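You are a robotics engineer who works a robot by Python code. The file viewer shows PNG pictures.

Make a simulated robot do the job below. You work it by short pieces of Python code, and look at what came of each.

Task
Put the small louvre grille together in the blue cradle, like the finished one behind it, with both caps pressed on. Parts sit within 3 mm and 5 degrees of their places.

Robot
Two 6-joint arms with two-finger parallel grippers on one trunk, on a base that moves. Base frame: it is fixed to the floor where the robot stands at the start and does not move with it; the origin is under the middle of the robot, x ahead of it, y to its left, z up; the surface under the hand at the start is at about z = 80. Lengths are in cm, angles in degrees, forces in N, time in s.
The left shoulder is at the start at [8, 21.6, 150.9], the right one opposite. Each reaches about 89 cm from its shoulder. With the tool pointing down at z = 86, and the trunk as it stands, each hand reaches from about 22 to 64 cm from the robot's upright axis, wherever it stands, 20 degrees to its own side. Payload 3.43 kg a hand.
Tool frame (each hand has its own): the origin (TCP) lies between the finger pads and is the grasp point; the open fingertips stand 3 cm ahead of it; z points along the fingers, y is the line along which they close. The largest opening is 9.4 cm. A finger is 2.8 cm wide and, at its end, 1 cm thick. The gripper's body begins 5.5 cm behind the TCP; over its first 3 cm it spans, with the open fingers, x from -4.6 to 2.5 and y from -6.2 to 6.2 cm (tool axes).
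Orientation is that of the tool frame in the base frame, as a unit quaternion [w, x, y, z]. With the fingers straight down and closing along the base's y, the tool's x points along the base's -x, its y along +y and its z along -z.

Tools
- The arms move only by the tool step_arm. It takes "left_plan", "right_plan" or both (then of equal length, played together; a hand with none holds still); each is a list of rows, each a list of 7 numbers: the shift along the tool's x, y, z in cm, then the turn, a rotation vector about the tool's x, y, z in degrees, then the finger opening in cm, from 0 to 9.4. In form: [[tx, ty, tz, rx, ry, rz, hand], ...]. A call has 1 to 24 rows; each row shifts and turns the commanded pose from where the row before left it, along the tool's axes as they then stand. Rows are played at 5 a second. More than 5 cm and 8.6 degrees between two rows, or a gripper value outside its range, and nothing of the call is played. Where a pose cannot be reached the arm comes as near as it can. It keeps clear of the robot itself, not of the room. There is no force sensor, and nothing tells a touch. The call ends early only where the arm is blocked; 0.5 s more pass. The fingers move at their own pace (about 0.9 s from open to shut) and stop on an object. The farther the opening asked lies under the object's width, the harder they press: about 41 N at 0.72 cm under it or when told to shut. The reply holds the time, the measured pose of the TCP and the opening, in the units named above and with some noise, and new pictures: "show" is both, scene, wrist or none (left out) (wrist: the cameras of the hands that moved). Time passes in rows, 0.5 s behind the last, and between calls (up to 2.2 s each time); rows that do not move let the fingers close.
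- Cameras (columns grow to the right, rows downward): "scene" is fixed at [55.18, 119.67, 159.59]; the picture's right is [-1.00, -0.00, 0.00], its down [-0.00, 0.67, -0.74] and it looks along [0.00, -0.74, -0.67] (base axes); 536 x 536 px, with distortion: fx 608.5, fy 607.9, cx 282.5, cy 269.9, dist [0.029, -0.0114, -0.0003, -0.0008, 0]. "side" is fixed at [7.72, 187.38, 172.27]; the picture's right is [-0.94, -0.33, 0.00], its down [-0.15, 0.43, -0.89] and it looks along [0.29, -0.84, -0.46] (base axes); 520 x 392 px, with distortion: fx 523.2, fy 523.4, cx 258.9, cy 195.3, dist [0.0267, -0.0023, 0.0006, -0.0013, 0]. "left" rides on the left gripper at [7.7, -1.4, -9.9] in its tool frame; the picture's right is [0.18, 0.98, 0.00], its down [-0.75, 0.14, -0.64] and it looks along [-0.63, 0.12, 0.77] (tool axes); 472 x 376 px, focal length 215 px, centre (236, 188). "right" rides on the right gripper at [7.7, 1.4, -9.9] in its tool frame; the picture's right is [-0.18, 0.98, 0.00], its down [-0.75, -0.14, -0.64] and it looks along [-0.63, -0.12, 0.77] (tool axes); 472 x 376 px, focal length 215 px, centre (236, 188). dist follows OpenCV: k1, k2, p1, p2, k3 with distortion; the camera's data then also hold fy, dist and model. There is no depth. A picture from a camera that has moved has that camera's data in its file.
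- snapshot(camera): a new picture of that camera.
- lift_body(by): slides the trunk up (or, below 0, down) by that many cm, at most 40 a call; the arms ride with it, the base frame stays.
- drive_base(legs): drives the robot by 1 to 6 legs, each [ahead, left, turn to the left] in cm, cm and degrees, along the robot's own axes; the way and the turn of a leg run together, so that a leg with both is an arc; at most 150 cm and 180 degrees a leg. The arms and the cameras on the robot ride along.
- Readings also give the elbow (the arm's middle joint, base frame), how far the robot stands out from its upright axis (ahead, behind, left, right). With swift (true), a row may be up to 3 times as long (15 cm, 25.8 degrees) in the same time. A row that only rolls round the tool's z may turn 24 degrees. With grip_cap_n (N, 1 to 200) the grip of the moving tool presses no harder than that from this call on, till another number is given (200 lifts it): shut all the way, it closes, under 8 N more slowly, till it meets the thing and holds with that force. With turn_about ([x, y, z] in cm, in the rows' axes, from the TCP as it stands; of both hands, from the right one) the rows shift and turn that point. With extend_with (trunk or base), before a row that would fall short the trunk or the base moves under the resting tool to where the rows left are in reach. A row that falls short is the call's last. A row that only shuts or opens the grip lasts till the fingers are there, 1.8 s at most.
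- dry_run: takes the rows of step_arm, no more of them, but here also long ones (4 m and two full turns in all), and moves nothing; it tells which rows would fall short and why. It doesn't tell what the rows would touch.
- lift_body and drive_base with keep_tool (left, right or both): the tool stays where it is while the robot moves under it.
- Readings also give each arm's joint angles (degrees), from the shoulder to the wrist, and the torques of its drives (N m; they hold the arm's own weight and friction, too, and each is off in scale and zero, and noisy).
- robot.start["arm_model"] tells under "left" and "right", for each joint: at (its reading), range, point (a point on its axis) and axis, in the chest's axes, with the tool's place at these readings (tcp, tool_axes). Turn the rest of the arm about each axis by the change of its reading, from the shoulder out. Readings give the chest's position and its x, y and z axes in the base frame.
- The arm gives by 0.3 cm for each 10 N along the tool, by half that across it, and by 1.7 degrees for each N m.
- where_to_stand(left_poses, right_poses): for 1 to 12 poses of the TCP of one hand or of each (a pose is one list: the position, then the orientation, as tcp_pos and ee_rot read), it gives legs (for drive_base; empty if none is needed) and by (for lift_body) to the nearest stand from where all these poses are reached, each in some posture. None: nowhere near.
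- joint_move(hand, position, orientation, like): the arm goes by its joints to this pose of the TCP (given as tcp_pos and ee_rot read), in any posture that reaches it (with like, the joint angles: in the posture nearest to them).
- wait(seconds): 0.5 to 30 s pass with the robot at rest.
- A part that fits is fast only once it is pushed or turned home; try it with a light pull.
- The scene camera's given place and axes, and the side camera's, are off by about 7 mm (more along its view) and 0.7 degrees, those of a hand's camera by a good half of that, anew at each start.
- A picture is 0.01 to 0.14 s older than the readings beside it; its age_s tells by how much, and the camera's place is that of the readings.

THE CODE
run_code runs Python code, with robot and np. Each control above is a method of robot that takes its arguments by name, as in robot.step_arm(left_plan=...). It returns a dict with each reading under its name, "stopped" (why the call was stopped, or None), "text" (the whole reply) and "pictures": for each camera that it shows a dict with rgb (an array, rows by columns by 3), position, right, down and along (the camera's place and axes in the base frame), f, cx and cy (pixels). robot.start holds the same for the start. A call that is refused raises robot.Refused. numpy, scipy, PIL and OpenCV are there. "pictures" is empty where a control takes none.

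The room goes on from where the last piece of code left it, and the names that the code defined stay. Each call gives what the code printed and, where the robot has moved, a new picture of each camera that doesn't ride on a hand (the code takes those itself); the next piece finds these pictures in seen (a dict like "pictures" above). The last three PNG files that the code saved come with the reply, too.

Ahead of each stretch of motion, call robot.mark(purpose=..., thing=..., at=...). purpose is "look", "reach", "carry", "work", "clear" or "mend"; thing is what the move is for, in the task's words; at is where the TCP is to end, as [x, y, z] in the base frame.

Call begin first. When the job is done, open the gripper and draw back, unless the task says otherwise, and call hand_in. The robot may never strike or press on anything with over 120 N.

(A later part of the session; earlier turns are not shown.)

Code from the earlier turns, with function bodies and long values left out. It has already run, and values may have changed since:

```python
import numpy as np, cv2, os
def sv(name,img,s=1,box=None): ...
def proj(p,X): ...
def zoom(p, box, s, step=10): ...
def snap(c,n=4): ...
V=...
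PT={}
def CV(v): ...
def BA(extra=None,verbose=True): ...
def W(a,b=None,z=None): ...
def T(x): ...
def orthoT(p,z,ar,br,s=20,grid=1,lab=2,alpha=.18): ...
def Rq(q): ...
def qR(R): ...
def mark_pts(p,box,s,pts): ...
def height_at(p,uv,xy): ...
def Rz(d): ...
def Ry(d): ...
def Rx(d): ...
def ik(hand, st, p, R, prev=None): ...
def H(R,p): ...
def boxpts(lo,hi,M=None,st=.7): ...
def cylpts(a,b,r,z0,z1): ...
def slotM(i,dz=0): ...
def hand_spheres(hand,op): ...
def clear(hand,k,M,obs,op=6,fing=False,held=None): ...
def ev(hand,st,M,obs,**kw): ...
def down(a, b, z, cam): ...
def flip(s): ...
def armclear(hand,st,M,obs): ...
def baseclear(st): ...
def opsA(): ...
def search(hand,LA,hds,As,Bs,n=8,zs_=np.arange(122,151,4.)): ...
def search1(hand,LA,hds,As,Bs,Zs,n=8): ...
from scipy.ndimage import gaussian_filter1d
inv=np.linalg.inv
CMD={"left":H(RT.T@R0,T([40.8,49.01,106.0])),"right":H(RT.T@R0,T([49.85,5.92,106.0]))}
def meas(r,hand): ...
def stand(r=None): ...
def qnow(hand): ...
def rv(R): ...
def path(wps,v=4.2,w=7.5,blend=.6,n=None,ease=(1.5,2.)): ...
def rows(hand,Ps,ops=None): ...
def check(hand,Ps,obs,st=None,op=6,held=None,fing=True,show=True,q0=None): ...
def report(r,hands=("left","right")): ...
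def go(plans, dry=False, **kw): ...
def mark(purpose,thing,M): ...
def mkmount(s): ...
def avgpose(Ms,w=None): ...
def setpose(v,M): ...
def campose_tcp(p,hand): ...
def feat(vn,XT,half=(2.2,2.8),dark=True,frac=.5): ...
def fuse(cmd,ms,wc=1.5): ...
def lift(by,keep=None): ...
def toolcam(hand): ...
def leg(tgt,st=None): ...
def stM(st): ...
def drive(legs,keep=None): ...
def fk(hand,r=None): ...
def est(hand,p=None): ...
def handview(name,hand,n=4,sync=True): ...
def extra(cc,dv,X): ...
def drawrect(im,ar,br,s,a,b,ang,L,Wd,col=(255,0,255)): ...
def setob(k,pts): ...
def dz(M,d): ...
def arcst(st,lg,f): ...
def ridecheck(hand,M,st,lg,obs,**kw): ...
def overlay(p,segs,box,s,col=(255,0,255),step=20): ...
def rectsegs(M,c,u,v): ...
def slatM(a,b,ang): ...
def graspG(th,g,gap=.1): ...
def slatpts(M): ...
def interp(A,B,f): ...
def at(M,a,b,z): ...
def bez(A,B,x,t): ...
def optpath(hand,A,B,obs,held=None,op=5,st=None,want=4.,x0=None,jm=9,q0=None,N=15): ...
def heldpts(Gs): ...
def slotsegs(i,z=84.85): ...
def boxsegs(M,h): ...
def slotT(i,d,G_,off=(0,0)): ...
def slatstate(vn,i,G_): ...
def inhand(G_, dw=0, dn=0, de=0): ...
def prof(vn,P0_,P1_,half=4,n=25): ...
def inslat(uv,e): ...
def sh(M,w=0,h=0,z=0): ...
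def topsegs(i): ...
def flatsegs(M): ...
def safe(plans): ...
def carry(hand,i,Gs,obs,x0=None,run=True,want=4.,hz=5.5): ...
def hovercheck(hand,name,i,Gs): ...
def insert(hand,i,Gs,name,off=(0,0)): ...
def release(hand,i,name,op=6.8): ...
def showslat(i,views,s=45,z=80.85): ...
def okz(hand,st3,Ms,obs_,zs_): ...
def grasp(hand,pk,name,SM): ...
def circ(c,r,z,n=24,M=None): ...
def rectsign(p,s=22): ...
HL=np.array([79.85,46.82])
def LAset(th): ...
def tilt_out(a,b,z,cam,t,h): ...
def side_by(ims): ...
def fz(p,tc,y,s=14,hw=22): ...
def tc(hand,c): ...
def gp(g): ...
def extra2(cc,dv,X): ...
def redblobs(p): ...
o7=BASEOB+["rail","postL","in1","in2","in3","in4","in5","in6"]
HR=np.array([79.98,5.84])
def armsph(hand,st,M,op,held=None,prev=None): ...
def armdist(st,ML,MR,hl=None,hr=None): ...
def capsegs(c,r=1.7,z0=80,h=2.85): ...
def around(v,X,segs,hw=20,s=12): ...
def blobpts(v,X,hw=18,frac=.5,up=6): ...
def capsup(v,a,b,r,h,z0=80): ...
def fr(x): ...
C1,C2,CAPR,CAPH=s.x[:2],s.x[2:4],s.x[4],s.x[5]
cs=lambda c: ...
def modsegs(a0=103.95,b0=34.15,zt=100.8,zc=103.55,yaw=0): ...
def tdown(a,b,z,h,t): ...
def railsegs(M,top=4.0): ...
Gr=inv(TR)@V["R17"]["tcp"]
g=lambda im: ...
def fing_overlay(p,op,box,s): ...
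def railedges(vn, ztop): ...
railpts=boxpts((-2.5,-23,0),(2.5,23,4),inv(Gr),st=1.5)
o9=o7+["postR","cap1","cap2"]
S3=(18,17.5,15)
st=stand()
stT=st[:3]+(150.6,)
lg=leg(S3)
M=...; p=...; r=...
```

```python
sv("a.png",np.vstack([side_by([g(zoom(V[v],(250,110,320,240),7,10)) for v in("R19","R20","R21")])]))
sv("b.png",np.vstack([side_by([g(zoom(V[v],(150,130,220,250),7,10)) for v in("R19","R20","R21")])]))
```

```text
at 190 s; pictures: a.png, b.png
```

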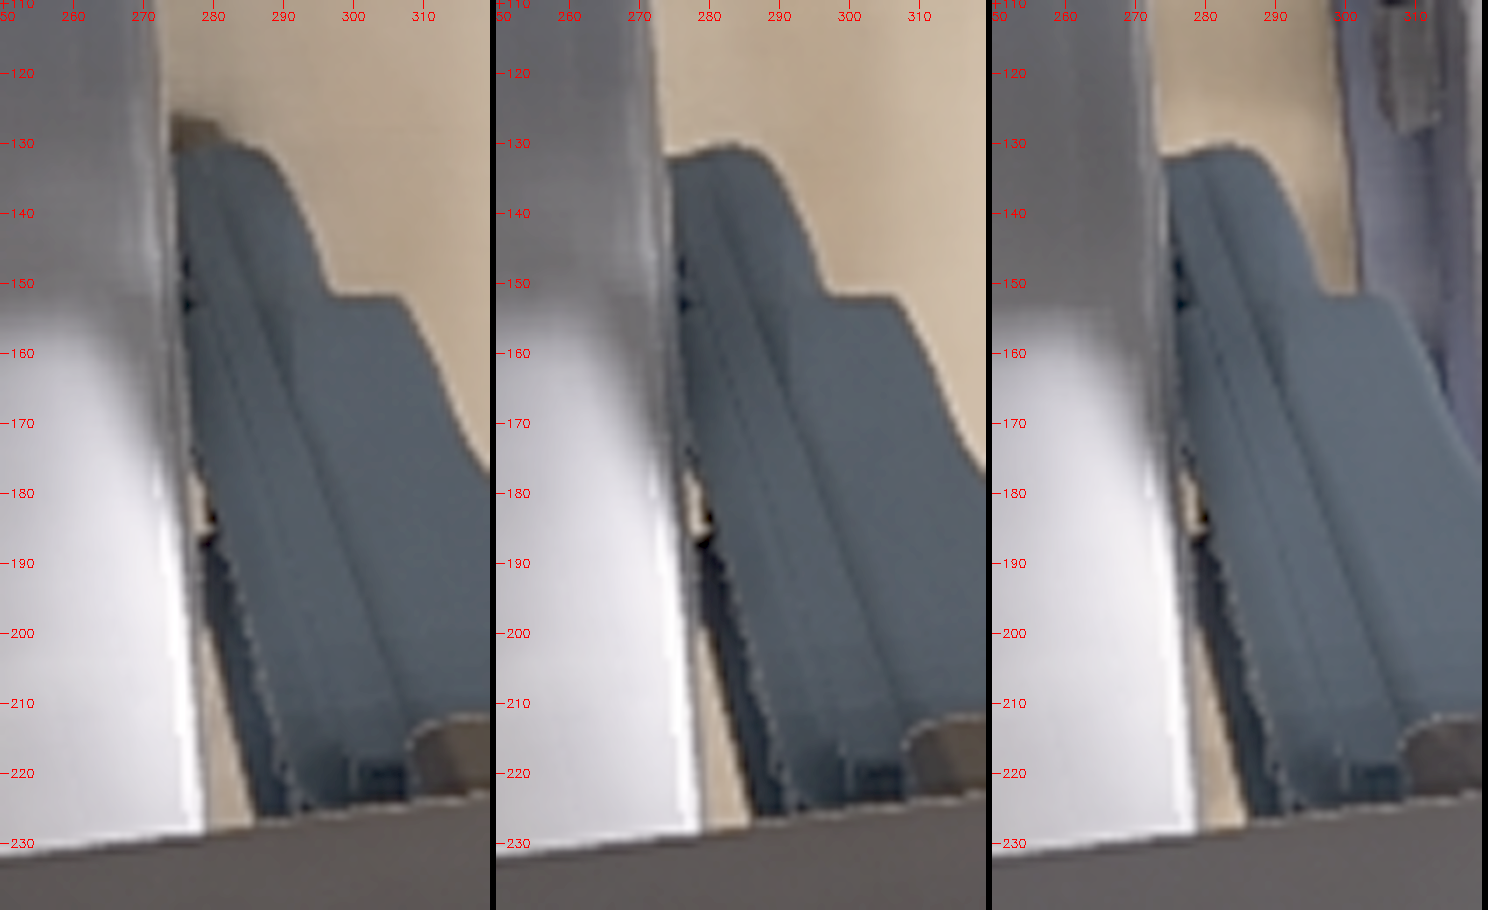

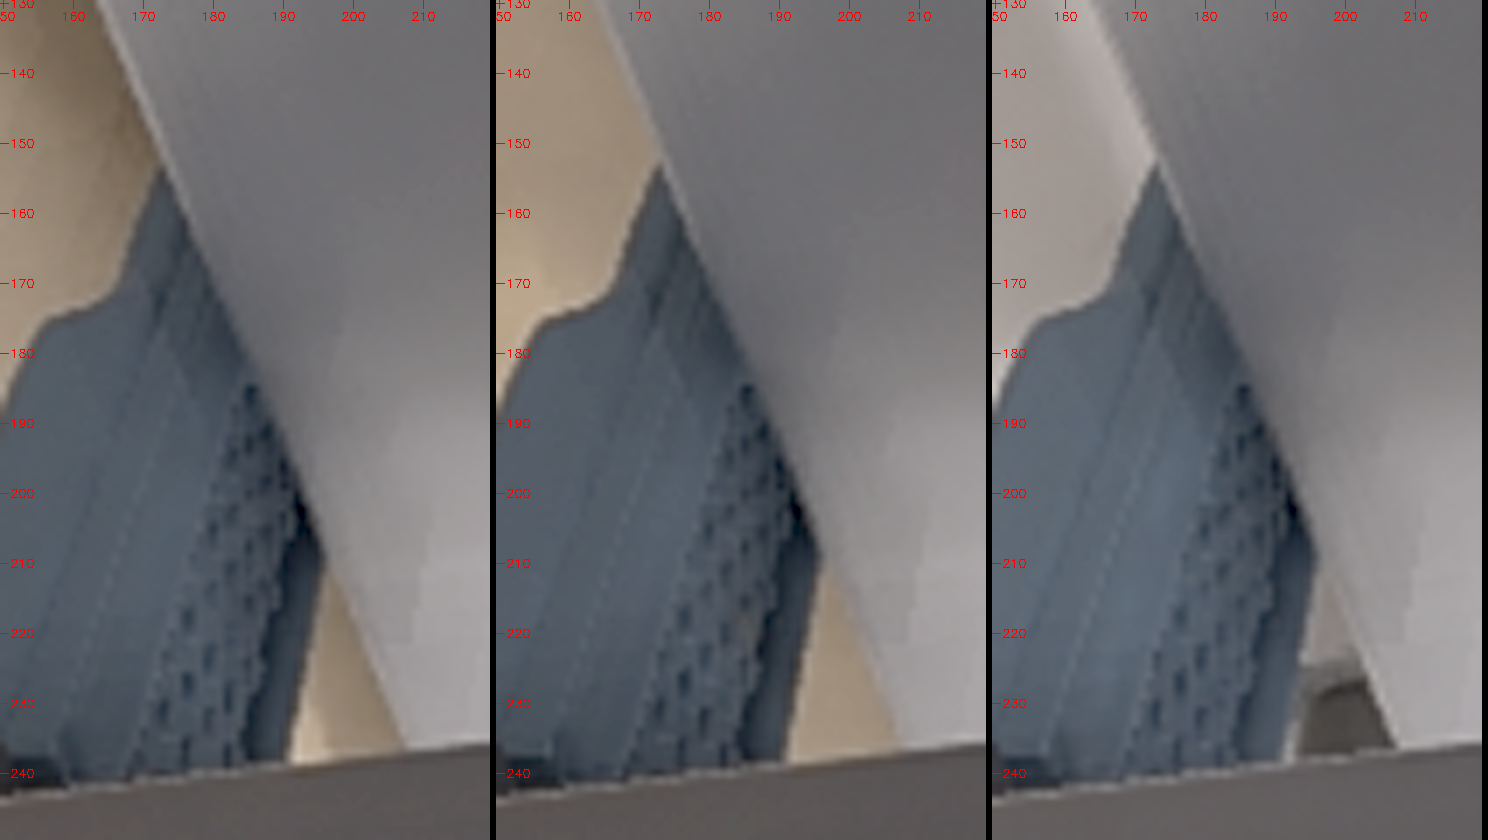

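```python
def railT(zb,c=(79.89,26.33),yaw=.08): return H(Rz(yaw),[*c,zb])@Gr
hv=railT(104.2); A=CMD["right"].copy()
Ps=path([A,dz(railT(104.2,(80.3,25.5)),1.8),hv],v=3.0,blend=.6,ease=(2,3))
check("right",Ps,o9,op=5.4,held=railpts)
safe({"right":(Ps+path([hv,railT(97)],n=3),0)})
r=go({"right":(Ps,0)}); print(r["right_joint torques"])
def railviews(k,sync=True):
    p=handview("R%d"%k,"right",sync=sync); M=V["R%d"%k]["tcp"]@inv(Gr)
    print("rail",M[:3,3].round(2),rv(M[:3,:3]).round(2),"L",(M@[0,20.5,0,1])[:3].round(2),"R",(M@[0,-20.5,0,1])[:3].round(2))
    S_,D_="S%d"%(k+100),"D%d"%(k+100); V[S_]=dict(snap("scene",6),cam="scene"); V[D_]=dict(snap("side",6),cam="side")
    sg=railsegs(M)+railsegs(M,0)[:4]; pt=circ(HL,1.2,103.2)+circ(HR,1.2,103.2)
    u=proj(CV(S_),W((M@[0,20.5,2,1])[:3])).astype(int); w=proj(CV(D_),W((M@[0,0,-3,1])[:3])).astype(int)
    sv("a.png",overlay(CV(S_),sg+pt,(u[0]-40,u[1]-45,u[0]+40,u[1]+55),10)); sv("b.png",overlay(CV(D_),sg+pt,(w[0]-32,w[1]-50,w[0]+32,w[1]+45),12))
    return M
M=railviews(22)
sv("c.png",overlay(CV("R22"),railsegs(M)+sum([slotsegs(j) for j in range(1,7)],[]),(60,0,400,260),3.5))
```

```text
0 [ 94.4  -1.7 111.7] [ 15.  53.  45.   0. -98. -84.] (6.1, 'model', 'held')
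1 [ 93.4   0.3 111.6] [  13.   50.   50.    0. -100.  -83.] (6.8, 'model', 'held')
2 [ 92.1   2.9 111.3] [  11.   47.   55.    0. -102.  -81.] (8.0, 'model', 'held')
3 [ 90.8   5.4 111.1] [   8.   45.   60.    0. -104.  -79.] (7.6, 'postR', 'fing')
4 [ 89.4   8.  110.9] [   6.   43.   63.    0. -106.  -77.] (6.6, 'postR', 'fing')
5 [ 88.1  10.6 110.7] [   3.   41.   66.    0. -107.  -75.] (5.7, 'postR', 'held')
6 [ 86.7  13.2 110.4] [  -0.   40.   68.    0. -107.  -72.] (4.6, 'postR', 'held')
7 [ 85.4  15.8 110.2] [  -3.   38.   70.    0. -108.  -70.] (3.7, 'postR', 'held')
8 [ 84.   18.3 110. ] [  -6.   38.   71.    0. -108.  -68.] (3.2, 'postR', 'held')
9 [ 82.7  20.9 109.8] [  -9.   37.   71.    0. -108.  -65.] (3.0, 'postR', 'held')
10 [ 81.4  23.5 109.5] [ -12.   37.   71.    0. -108.  -63.] (2.7, 'postR', 'held')
11 [ 80.4  25.3 108.7] [ -14.   37.   70.    0. -107.  -61.] (2.0, 'postR', 'held')
12 [ 80.   26.2 107.9] [ -15.   36.   69.    0. -105.  -60.] (1.1, 'postR', 'held')
13 [ 79.8  26.4 107.5] [ -15.   36.   69.    0. -105.  -60.] (0.8, 'postL', 'held')
right rows 14 clear (0.8, 'postL', 'held', 13) joint margin 7 maxD 65.7 max dq 5
right T [ 79.64  26.8  107.46] meas-cmd [-0.21  0.36 -0.09] [ 0.02 -0.19 -0.13] grip 5.43 q [ -15.1   36.1   69.    -0.1 -105.   -59.9]
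t 193.4 stand [ 18.03  17.35  15.08 150.44]
[0.87, 27.42, 0.0, 5.99, -0.02, -0.04, -0.05]
right est [ 79.71  26.76 107.5 ] spread [[-0.08, 0.04, -0.04], [0.05, 0.0, 0.04], [0.04, -0.06, 0.01]] [[0.05, -0.13, -0.06], [-0.02, 0.12, 0.04], [-0.05, 0.01, 0.04]]
R22 est-cmd [-0.13  0.33 -0.04] [-0.03 -0.06 -0.06]
rail [ 79.76  26.65 104.16] [-0.03 -0.06  0.02] L [ 79.75  47.15 104.15] R [ 79.77   6.15 104.17]
at 193 s; pictures: scene, side, a.png, b.png, c.png
```

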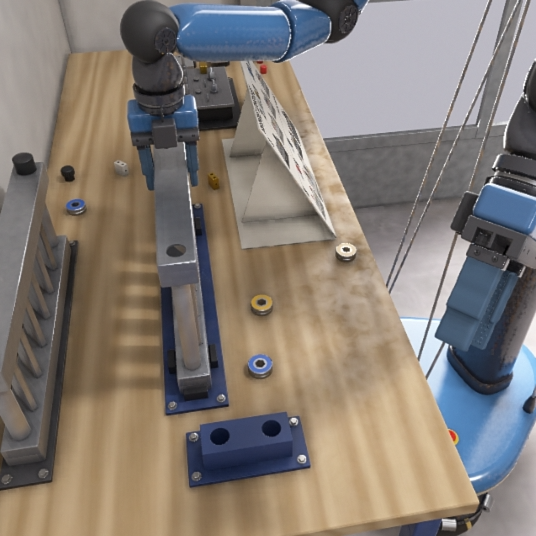

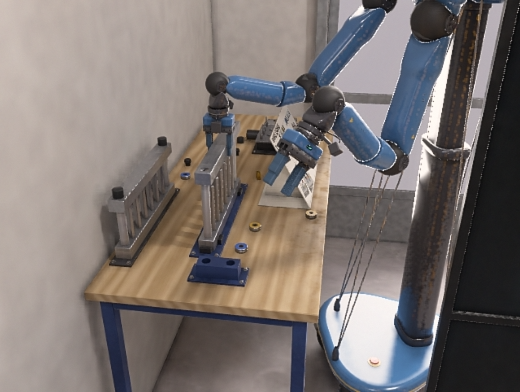

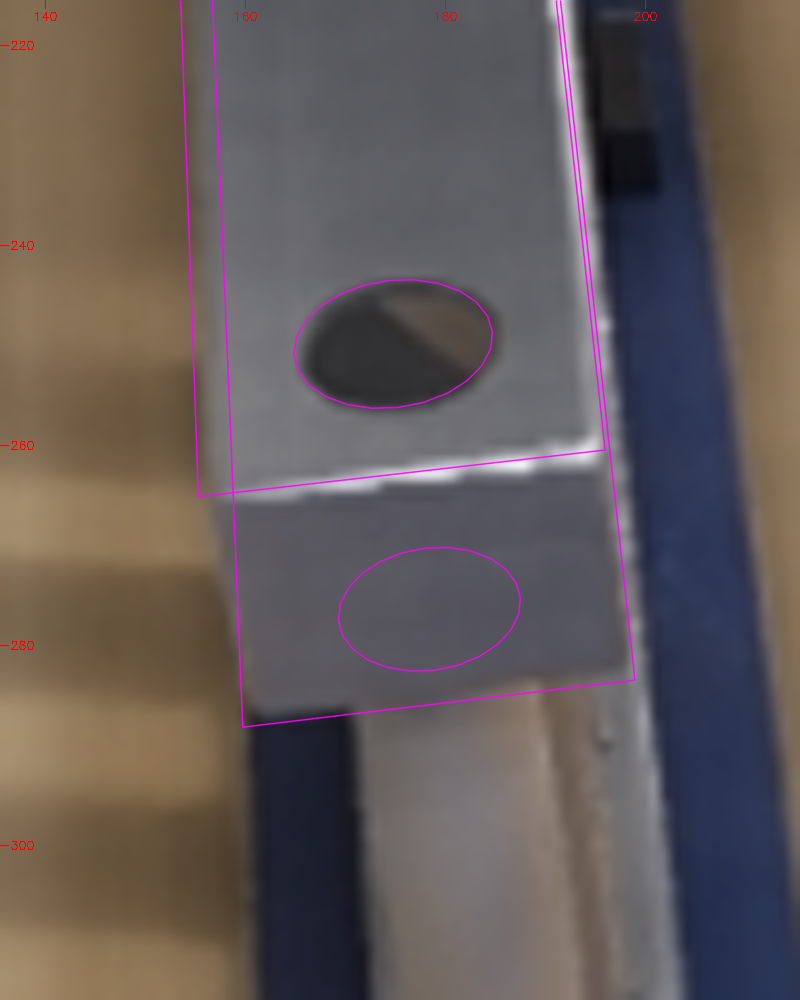

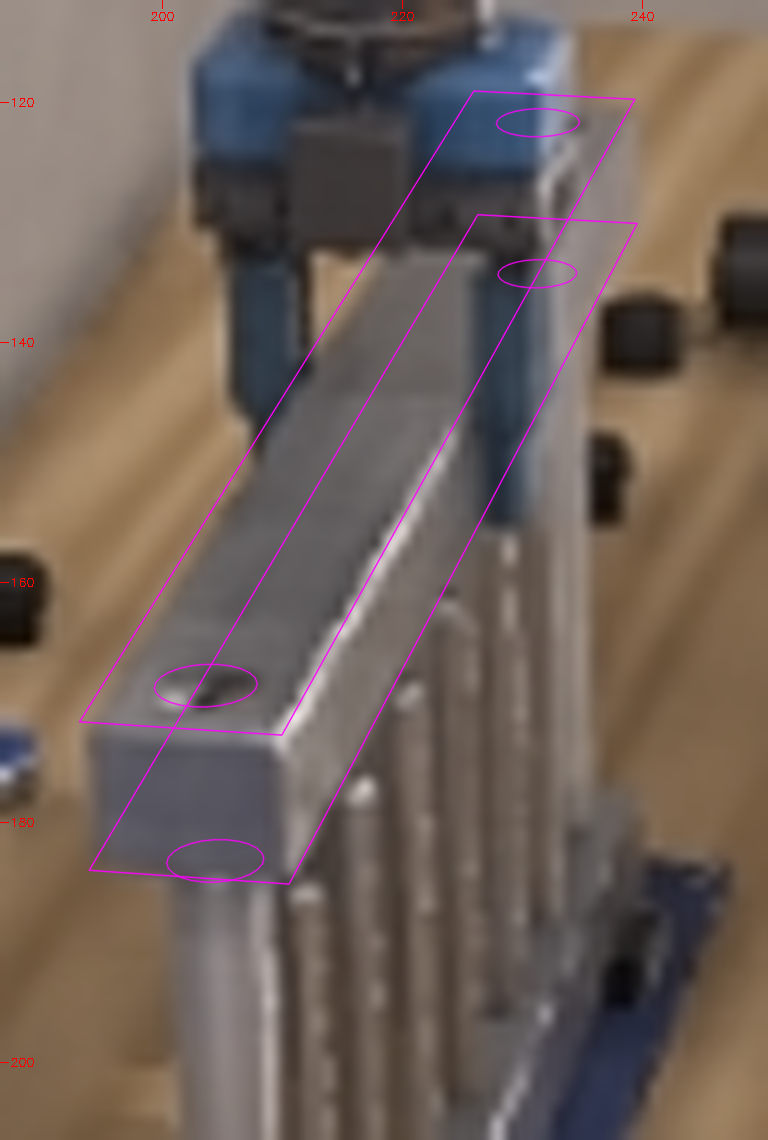

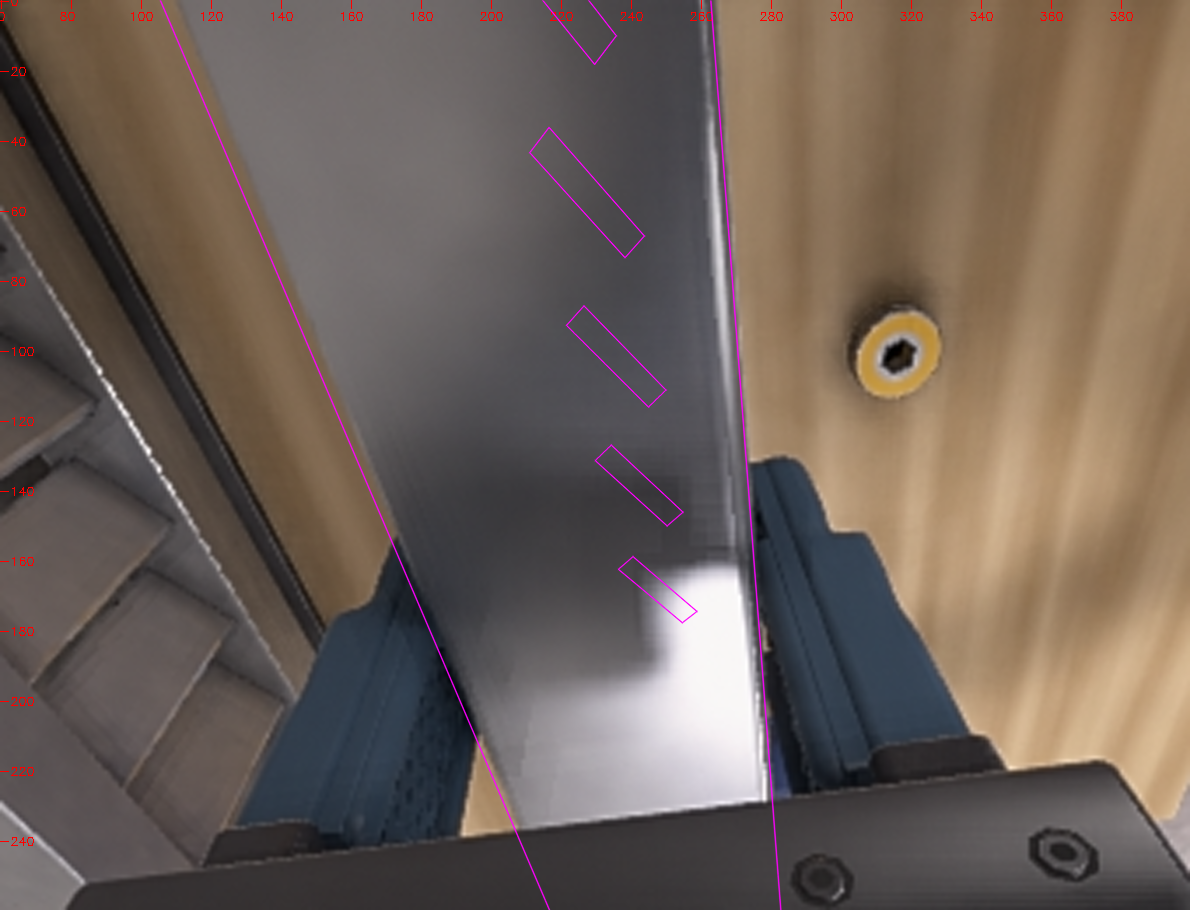

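```python
B=railT(103.55,(79.92,26.29))
Ps=path([CMD["right"],B],n=2,ease=(.5,1)); r=go({"right":(Ps,0)}); print(r["right_joint torques"])
M=railviews(23)
uv,X2,sz,an=feat("S123",(M@[0,20.5,4,1])[:3],half=(1.9,1.9),frac=.5); print("hole by scene",X2.round(2),sz.round(2))
uv,X2,sz,an=feat("S45",np.r_[HL,103.2],half=(1.9,1.9),dark=False,frac=.5); print("post L by scene",X2.round(2),sz.round(2))
uv,X2,sz,an=feat("R23",T(PT["rolY2"]),half=(2.6,2.6),frac=.5); print("roller",X2.round(2),T(PT["rolY2"]).round(2),sz.round(2))
```

```text
right T [ 79.96  26.17 106.79] meas-cmd [ 0.08 -0.23 -0.11] [ 0.02 -0.19 -0.13] grip 5.43 q [ -14.6   35.8   68.5   -0.1 -104.1  -60.3]
t 194.2 stand [ 18.04  17.34  15.08 150.44]
[0.69, 26.71, 0.04, 6.01, -0.05, -0.06, -0.06]
right est [ 79.94  26.26 106.92] spread [[0.01, -0.09, -0.13], [-0.03, 0.09, 0.11], [0.02, -0.01, 0.03]] [[0.03, -0.07, -0.04], [-0.02, 0.07, 0.06], [-0.01, -0.01, -0.03]]
R23 est-cmd [ 0.07 -0.14  0.03] [-0.02 -0.12 -0.09]
rail [ 79.99  26.15 103.58] [-0.02 -0.12 -0.01] L [ 80.    46.65 103.57] R [ 79.99   5.65 103.58]
hole by scene [ 79.86  46.77 107.57] [2.39 2.39]
post L by scene [ 79.72  46.8  103.2 ] [2.06 2.19]
roller [67.3  32.44 81.63] [67.11 32.51 81.63] [1.51 1.34]
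at 194 s; pictures: scene, side, a.png, b.png
```

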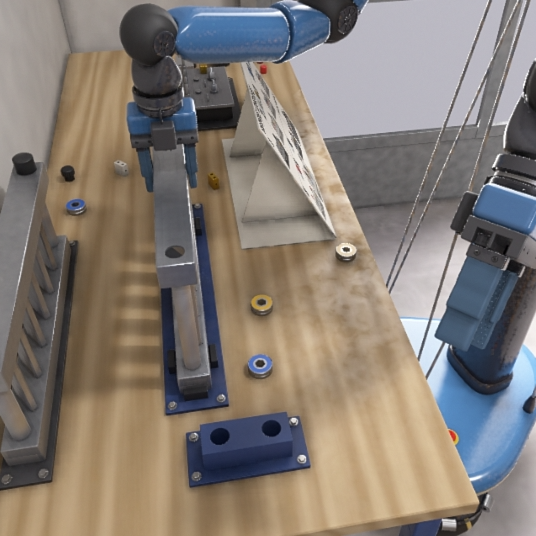

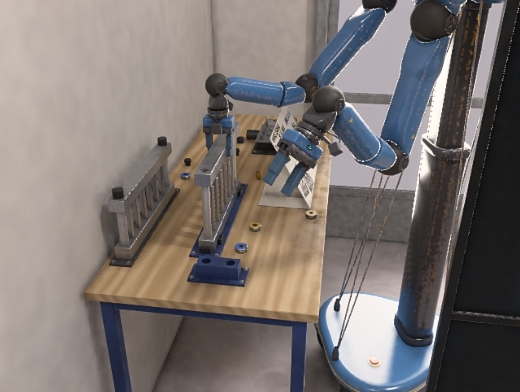

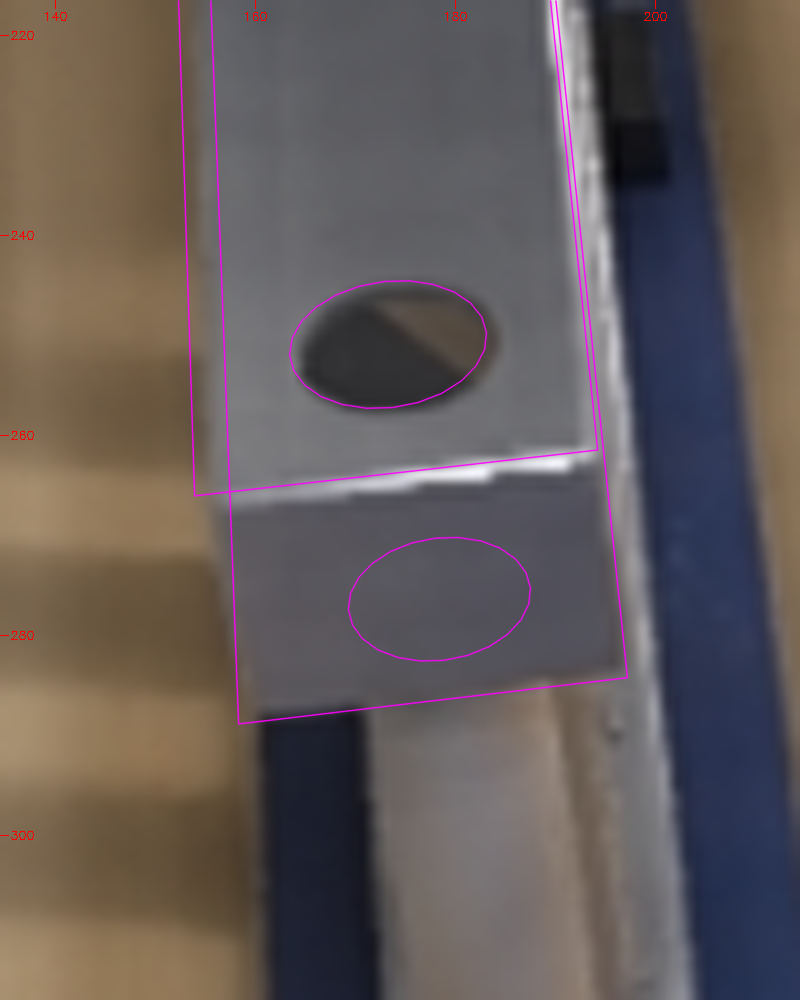

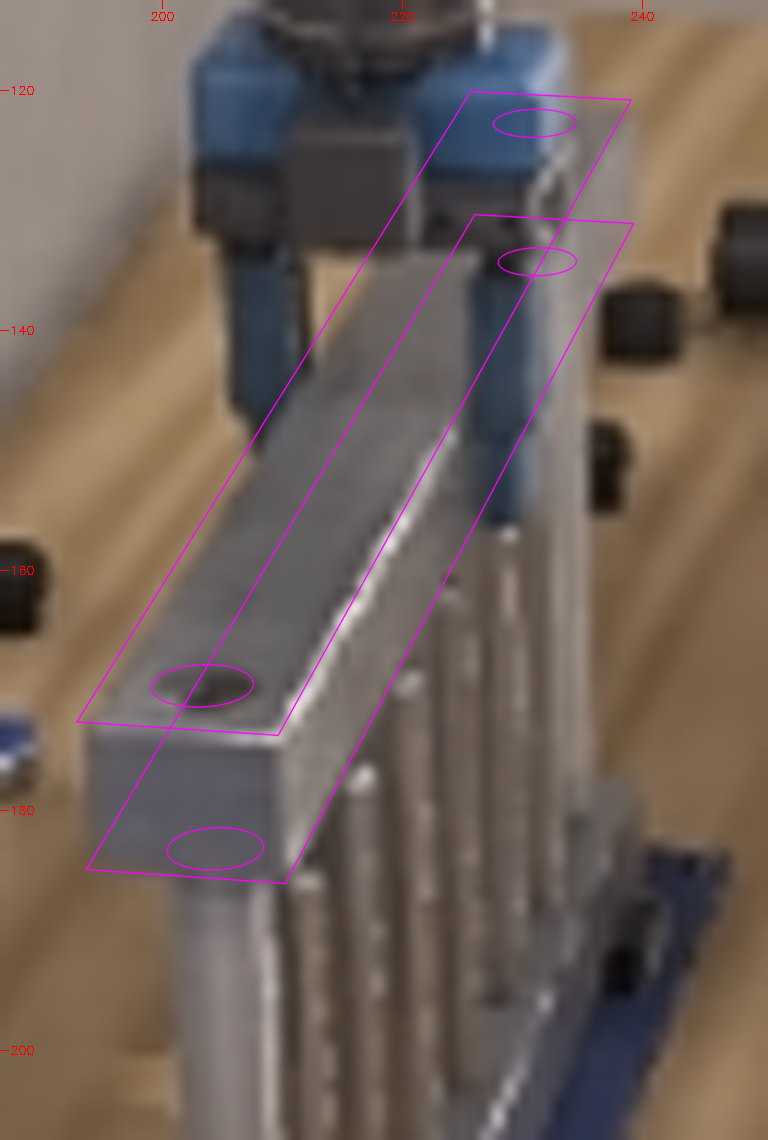

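```python
c_=(79.95,26.26)
B0=railT(103.3,c_,.04); B=railT(102.3,c_,.04)
Ps=path([CMD["right"],B0,B],n=4,blend=.2,ease=(.5,1)); r=go({"right":(Ps,0)}); t1=r["right_joint torques"]; print(t1)
E=est("right"); print((E[:3,3]-B[:3,3]).round(2),rv(E[:3,:3]@B[:3,:3].T).round(2))
if E[2,3]-B[2,3]<.22 and t1[1]>24.5:
    B=railT(101.2,c_,.04); r=go({"right":(path([CMD["right"],B],n=2,ease=(.3,1)),0)}); print(r["right_joint torques"])
M=railviews(24,sync=False)
```

```text
right T [ 79.94  26.38 105.53] meas-cmd [ 0.03  0.01 -0.12] [ 0.02 -0.19 -0.09] grip 5.43 q [ -14.7   35.6   66.3   -0.1 -101.9  -60.3]
t 195.2 stand [ 18.04  17.34  15.08 150.44]
[0.42, 27.52, 0.0, 6.0, -0.08, 0.0, 0.02]
right est [ 79.93  26.39 105.59] spread [[0.0, -0.02, -0.06], [0.02, 0.06, 0.09], [-0.04, -0.07, -0.05]] [[0.06, -0.12, -0.06], [-0.0, 0.04, 0.02], [-0.09, 0.11, 0.05]]
[ 0.03  0.03 -0.06] [-0.05 -0.07 -0.03]
right T [ 79.86  26.28 104.51] meas-cmd [-0.05 -0.09 -0.04] [ 0.02 -0.19 -0.09] grip 5.43 q [ -14.7   35.4   64.8   -0.1 -100.1  -60.3]
t 196.1 stand [ 18.05  17.34  15.08 150.44]
[0.1, 26.35, -0.13, 5.71, -0.06, 0.11, 0.06]
right est [ 79.93  26.3  104.55] spread [[-0.07, -0.02, -0.04], [0.07, 0.0, 0.08], [-0.01, 0.03, -0.05]] [[0.01, -0.11, -0.06], [0.05, 0.09, 0.02], [-0.09, 0.04, 0.05]]
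R24 est-cmd [ 0.02 -0.06  0.  ] [ 0.01 -0.08 -0.03]
rail [ 79.97  26.2  101.2 ] [ 0.01 -0.08  0.01] L [ 79.97  46.7  101.21] R [ 79.98   5.7  101.2 ]
at 196 s; pictures: scene, side, a.png, b.png
```

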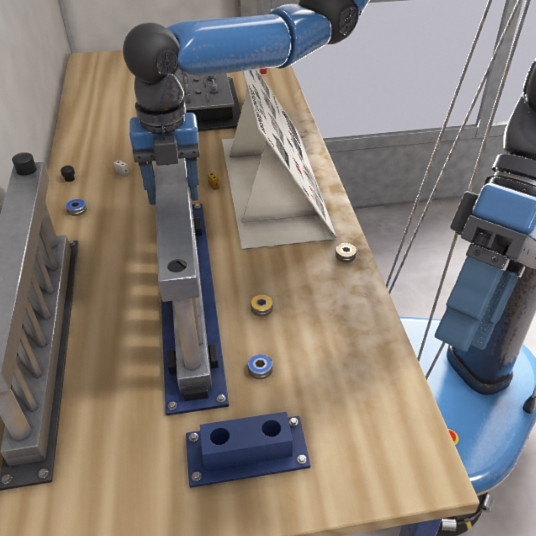

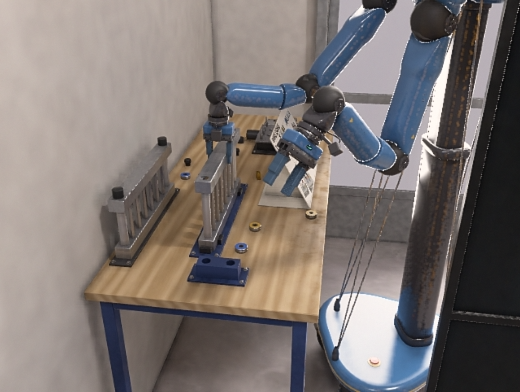

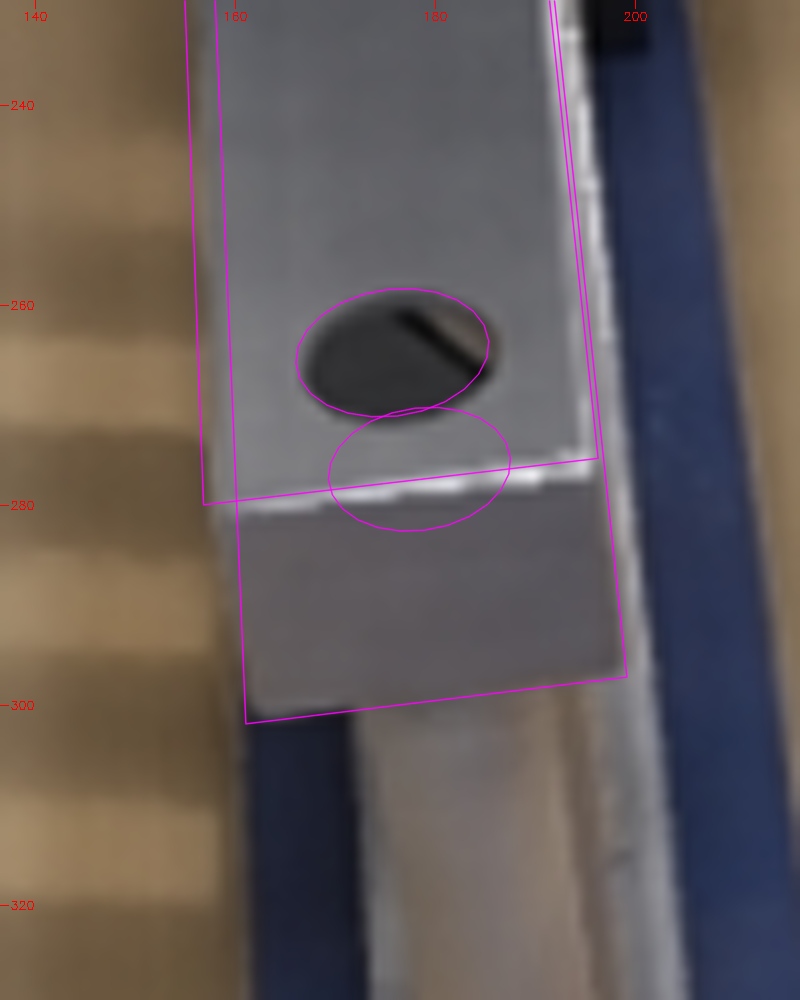

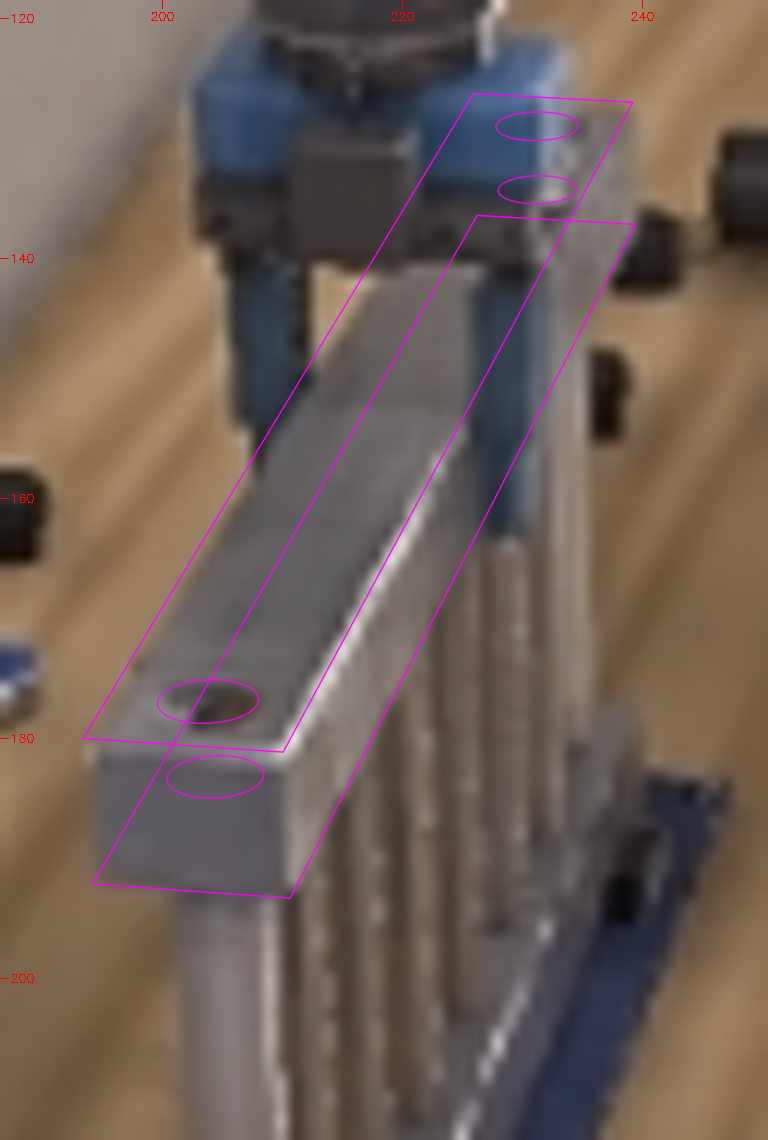

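```python
def stage(zb,n):
    B=railT(zb,c_,.04); r=go({"right":(path([CMD["right"],B],n=n,ease=(.3,1)),0)}); t=r["right_joint torques"]; E=est("right")
    print(zb,t,(E[:3,3]-B[:3,3]).round(2),rv(E[:3,:3]@B[:3,:3].T).round(2)); return E[2,3]-B[2,3]<.22 and t[1]>23.5
if stage(100.0,3) and stage(97.7,3): stage(97.0,2)
M=railviews(25,sync=False)
```

```text
right T [ 79.82  26.5  103.2 ] meas-cmd [-0.09  0.13 -0.15] [-0.15 -0.18 -0.09] grip 5.43 q [-14.8  35.3  62.8  -0.1 -97.9 -60.1]
t 197.2 stand [ 18.05  17.34  15.08 150.44]
right est [ 79.86  26.48 103.31] spread [[-0.04, 0.02, -0.11], [0.02, 0.01, 0.12], [0.04, -0.04, -0.02]] [[-0.07, -0.07, -0.03], [0.03, 0.09, 0.05], [0.05, -0.03, -0.02]]
100.0 [0.28, 26.97, -0.06, 5.96, 0.08, -0.05, -0.02] [-0.05  0.11 -0.04] [-0.08 -0.1  -0.05]
right T [ 79.98  26.59 100.86] meas-cmd [ 0.07  0.23 -0.19] [-0.15 -0.18 -0.09] grip 5.43 q [-14.8  35.6  58.1  -0.1 -93.6 -60.1]
t 198.1 stand [ 18.04  17.33  15.08 150.44]
right est [ 80.    26.55 100.94] spread [[-0.03, 0.04, -0.08], [0.06, 0.02, 0.07], [-0.05, -0.08, 0.02]] [[-0.03, -0.11, -0.0], [0.0, 0.09, -0.01], [0.04, 0.02, 0.02]]
97.7 [0.05, 27.3, -0.05, 5.94, 0.03, 0.06, 0.01] [ 0.1   0.19 -0.1 ] [-0.12 -0.07 -0.08]
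right T [ 79.74  26.47 100.32] meas-cmd [-0.17  0.11 -0.03] [ 0.02 -0.19  0.24] grip 5.43 q [-14.8  35.4  57.5  -0.2 -92.7 -60.2]
t 198.8 stand [ 18.    17.31  15.08 150.45]
right est [ 79.84  26.44 100.46] spread [[-0.1, 0.04, -0.14], [0.07, -0.0, 0.15], [0.04, -0.05, -0.0]] [[0.07, -0.03, 0.13], [-0.03, 0.06, -0.08], [-0.06, -0.04, -0.07]]
97.0 [0.12, 25.24, 0.05, 5.15, 0.14, -0.09, 0.0] [-0.07  0.07  0.12] [-0.05 -0.16  0.1 ]
right est [ 79.84  26.44 100.46] spread [[-0.1, 0.04, -0.14], [0.07, -0.0, 0.15], [0.04, -0.05, -0.0]] [[0.07, -0.03, 0.13], [-0.03, 0.06, -0.08], [-0.06, -0.04, -0.07]]
R25 est-cmd [-0.07  0.07  0.12] [-0.05 -0.16  0.1 ]
rail [79.89 26.33 97.12] [-0.05 -0.16  0.14] L [79.84 46.83 97.1 ] R [79.94  5.83 97.14]
at 199 s; pictures: scene, side, a.png, b.png
```

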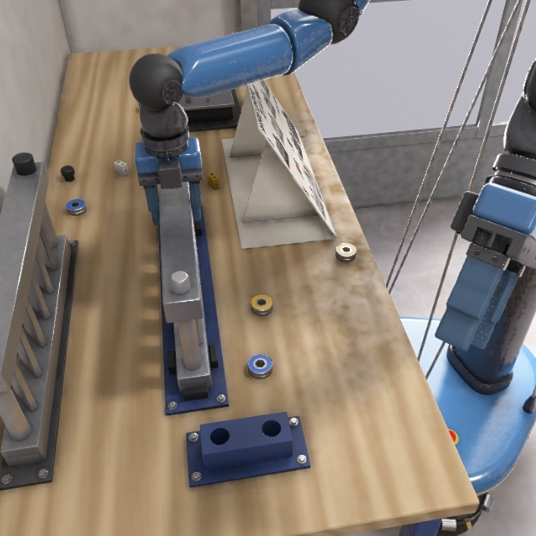

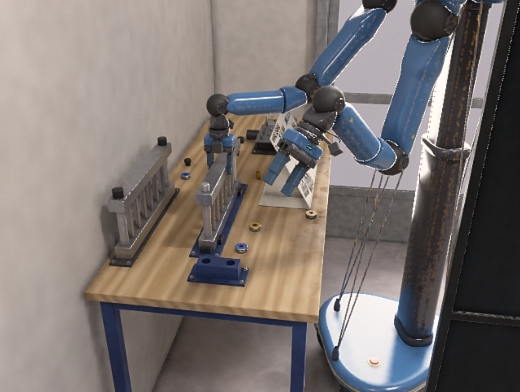

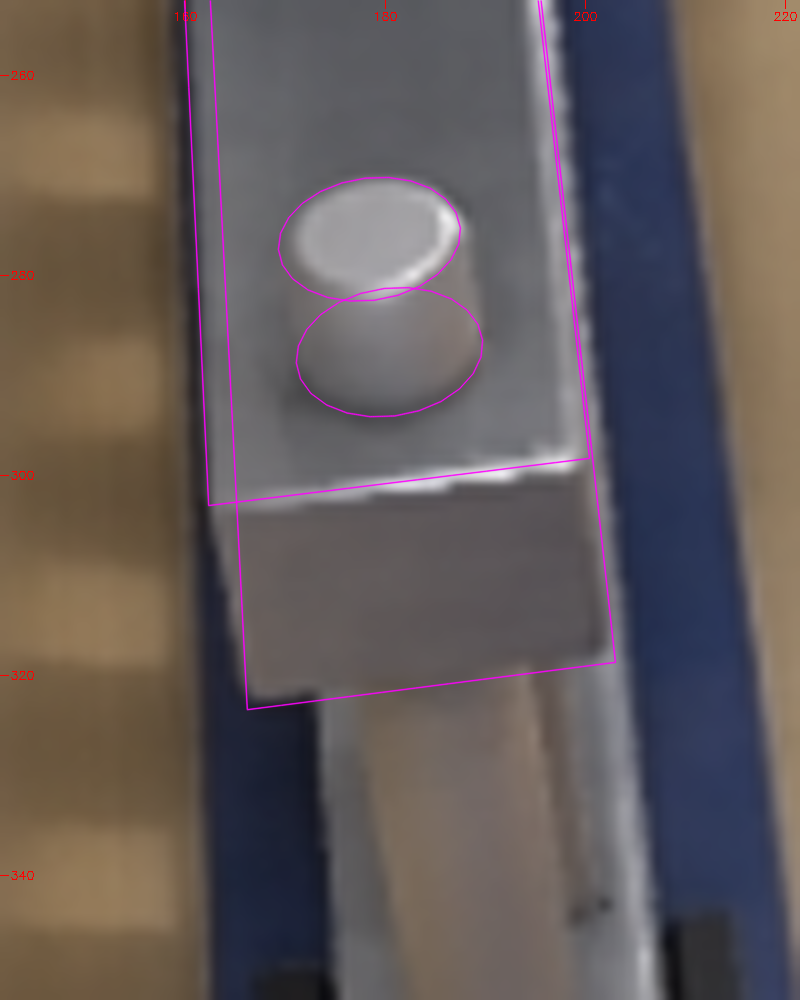

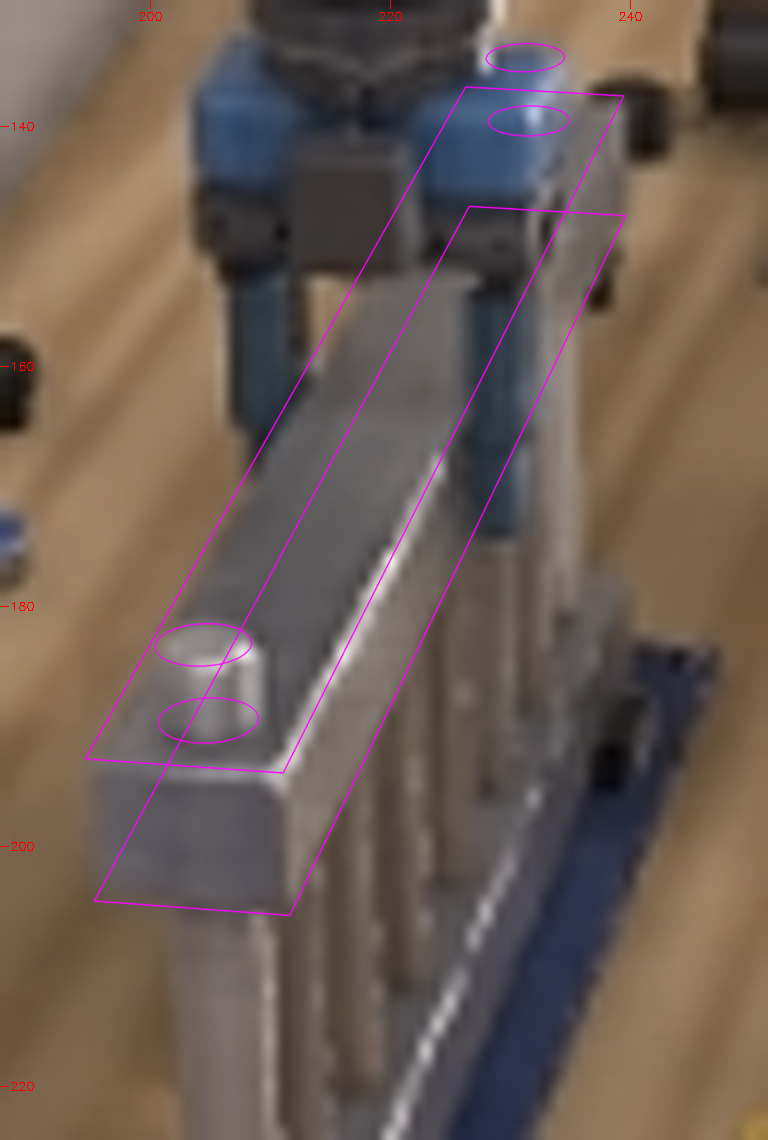

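```python
setob("topin",boxpts((-2.5,-23,0),(2.5,23,4),H(Rz(.1),[79.9,26.33,97.15]),st=.8))
oA=o7+["postR","topin","cap1"]
def capG(t,xc=.7,gap=.45):
    # tool in the cap's frame (origin: centre of its base; +x toward the camera side)
    t=np.radians(t); z=np.array([-np.sin(t),0,-np.cos(t)]); x=np.array([np.cos(t),0,-np.sin(t)])
    P=np.array([0,0,gap+(1.4-xc)*np.sin(t)]); return H(np.c_[x,np.cross(z,x),z],P-xc*x-3*z)
def capM(c,z,h): return H(Rz(h),[c[0],c[1],z])
Gc=capG(24); st=stand()
pc2=capM(C2,80,165)@Gc; print(pc2[:3,3].round(2),(pc2@[1.4,0,3,1]).round(2))
for M in(pc2,dz(pc2,3.5),capM(HL,101.2,225)@Gc,capM(HL,104.2,225)@Gc): print(ev("right",st,M,[o for o in oA if o not in("postL","topin")],op=5.4))
A0=CMD["right"].copy(); A0[2,3]+=.12; U=dz(A0,6.3)
h2=dz(pc2,3.5)
Ms=optpath("right",U,h2,oA+["cap2"],op=6.2,want=5,q0=qnow("right"),x0=[3,-3,10,10,-5,22]+[0]*6,N=21,jm=7)
Ps=path([A0]+Ms,v=4.7,w=8,blend=.35,ease=(1.5,2.5))
check("right",Ps,oA+["cap2"],op=6.2)
go({"right":(Ps[:24],6.2)},dry=True)
```

```text
[ 57.9  -42.8   83.76] [ 57.85 -42.78  80.45   1.  ]
{'q': array([ 80.,  19.,  51.,  22., -55., -60.]), 'D': np.float64(64.7), 'marg': 27, 'cl': (6.5, 'feeder', 'body'), 'el': array([ 38., -15., 117.])}
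{'q': array([ 80.,  15.,  62.,  20., -63., -57.]), 'D': np.float64(62.1), 'marg': 27, 'cl': (8.5, 'sign', 'body'), 'el': array([ 37., -13., 117.])}
{'q': array([-30.,  44.,  47.,   0., -67.,  -0.]), 'D': np.float64(65.3), 'marg': 45, 'cl': (8.3, 'in1', 'body'), 'el': array([ 51.,  18., 127.])}
{'q': array([-30.,  43.,  53.,   0., -73.,  -0.]), 'D': np.float64(64.1), 'marg': 42, 'cl': (11.3, 'in1', 'body'), 'el': array([ 51.,  18., 127.])}
opt [  4.2   1.5  12.7  16.2 -25.3  23.8  10.3  -3.3  -0.7  -7.6  -6.2   1.6] 92.2
0 [ 79.9  26.4 102. ] [-15.  35.  60.   0. -96. -60.] (0.5, 'topin', 'fing')
1 [ 79.9  26.  105.8] [ -14.   35.   68.   -0. -102.  -60.] (2.0, 'topin', 'fing')
2 [ 79.5  22.8 107.7] [ -12.   30.   80.   -0. -105.  -58.] (3.6, 'topin', 'fing')
3 [ 79.1  18.5 108.7] [  -7.   25.   90.    0. -106.  -57.] (4.4, 'topin', 'fing')
4 [ 78.9  14.1 109.5] [  -3.   21.   97.    1. -107.  -56.] (5.1, 'topin', 'fing')
5 [ 78.6   9.6 110.2] [   3.   18.  103.    3. -107.  -55.] (4.7, 'postR', 'fing')
6 [ 78.4   5.2 110.7] [   9.   16.  106.    5. -108.  -55.] (4.9, 'postR', 'fing')
7 [ 78.2   0.7 111.1] [  15.   15.  108.    7. -108.  -55.] (5.3, 'postR', 'fing')
8 [ 77.9  -3.8 111.3] [  22.   15.  109.    9. -108.  -56.] (7.5, 'postR', 'fing')
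9 [ 77.5  -8.3 111.3] [  28.   15.  108.   12. -108.  -56.] (9.4, 'sign', 'fing')
10 [ 77.1 -12.8 111.1] [  35.   16.  107.   14. -108.  -56.] (9.1, 'sign', 'fing')
11 [ 76.5 -17.2 110.7] [  41.   17.  104.   15. -107.  -56.] (8.7, 'sign', 'fing')
12 [ 75.8 -21.6 110. ] [  46.   18.  101.   17. -106.  -56.] (8.0, 'sign', 'fing')
13 [ 74.8 -25.8 108.9] [  51.   20.   96.   18. -104.  -56.] (7.0, 'sign', 'fing')
14 [ 73.6 -29.9 107.4] [  56.   21.   91.   19. -102.  -56.] (5.7, 'sign', 'fing')
15 [ 72.  -33.6 105.5] [ 61.  22.  86.  19. -98. -56.] (4.9, 'sign', 'fing')
16 [ 70.1 -36.9 103.1] [ 65.  22.  81.  19. -94. -55.] (5.0, 'sign', 'body')
17 [ 67.9 -39.5 100.2] [ 68.  22.  77.  19. -88. -55.] (6.5, 'sign', 'body')
18 [ 65.4 -41.3  96.9] [ 72.  21.  72.  19. -82. -55.] (4.9, 'feeder', 'fing')
19 [ 62.7 -42.4  93.5] [ 75.  19.  69.  19. -76. -55.] (3.3, 'feeder', 'fing')
20 [ 60.1 -42.8  90.1] [ 78.  17.  65.  20. -69. -56.] (2.6, 'feeder', 'fing')
21 [ 58.5 -42.8  88. ] [ 79.  16.  63.  20. -64. -56.] (2.5, 'feeder', 'fing')
22 [ 57.9 -42.8  87.3] [ 80.  15.  62.  20. -63. -57.] (2.6, 'cap2', 'fing')
right rows 23 clear (0.5, 'topin', 'fing', 0) joint margin 7 maxD 62.6 max dq 12
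every row is in reach
at 199 s; pictures: scene, side
```

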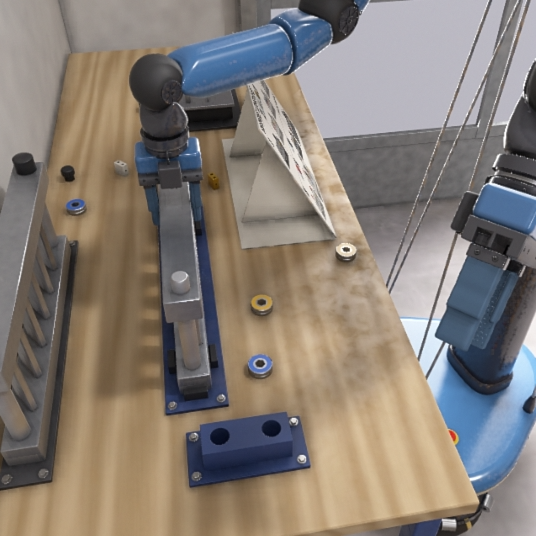

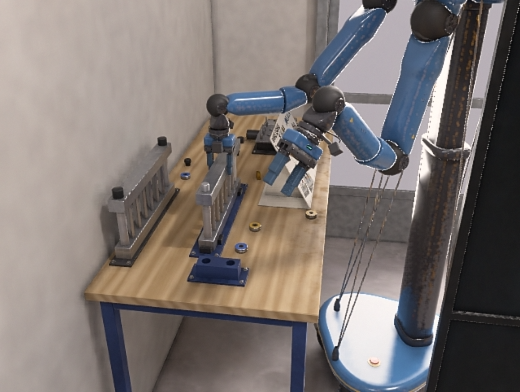

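```python
U=dz(A0,6.0); U[1,3]-=.6
Ps=path([A0,dz(A0,3.5),U],v=2.8,ease=(1,1)); pl={"right":([A0,A0]+Ps,[0]+[7.2]*(len(Ps)+1))}; safe(pl)
mark("clear","top rail",U); r=go(pl); print(r["right_joint torques"])
p=handview("R26","right"); M=H(Rz(.1),[79.9,26.33,97.15])
sv("a.png",overlay(p,railsegs(M),(100,0,380,260),4))
V["D126"]=dict(snap("side",6),cam="side"); sg=railsegs(M)+railsegs(M,0)[:4]+circ(HL,1.2,103.2)
sv("b.png",overlay(CV("D126"),sg+modsegs(zt=101.15,zc=103.6),(100,120,250,255),8))
```

```text
right T [ 79.69  25.74 106.52] meas-cmd [-0.21 -0.03  0.05] [ 0.02 -0.19  0.08] grip 7.22 q [ -14.3   35.1   68.9   -0.1 -103.8  -60.7]
t 200.8 stand [ 17.93  17.34  15.08 150.45]
[0.75, 23.87, -0.1, 4.5, -0.04, -0.03, -0.07]
right est [ 79.76  25.81 106.55] spread [[-0.06, -0.07, -0.03], [0.07, 0.04, 0.05], [-0.01, 0.04, -0.02]] [[0.01, -0.02, 0.05], [0.01, 0.01, -0.04], [-0.03, 0.01, -0.01]]
R26 est-cmd [-0.15  0.04  0.09] [ 0.01 -0.17  0.03]
at 201 s; pictures: scene, side, a.png, b.png
```

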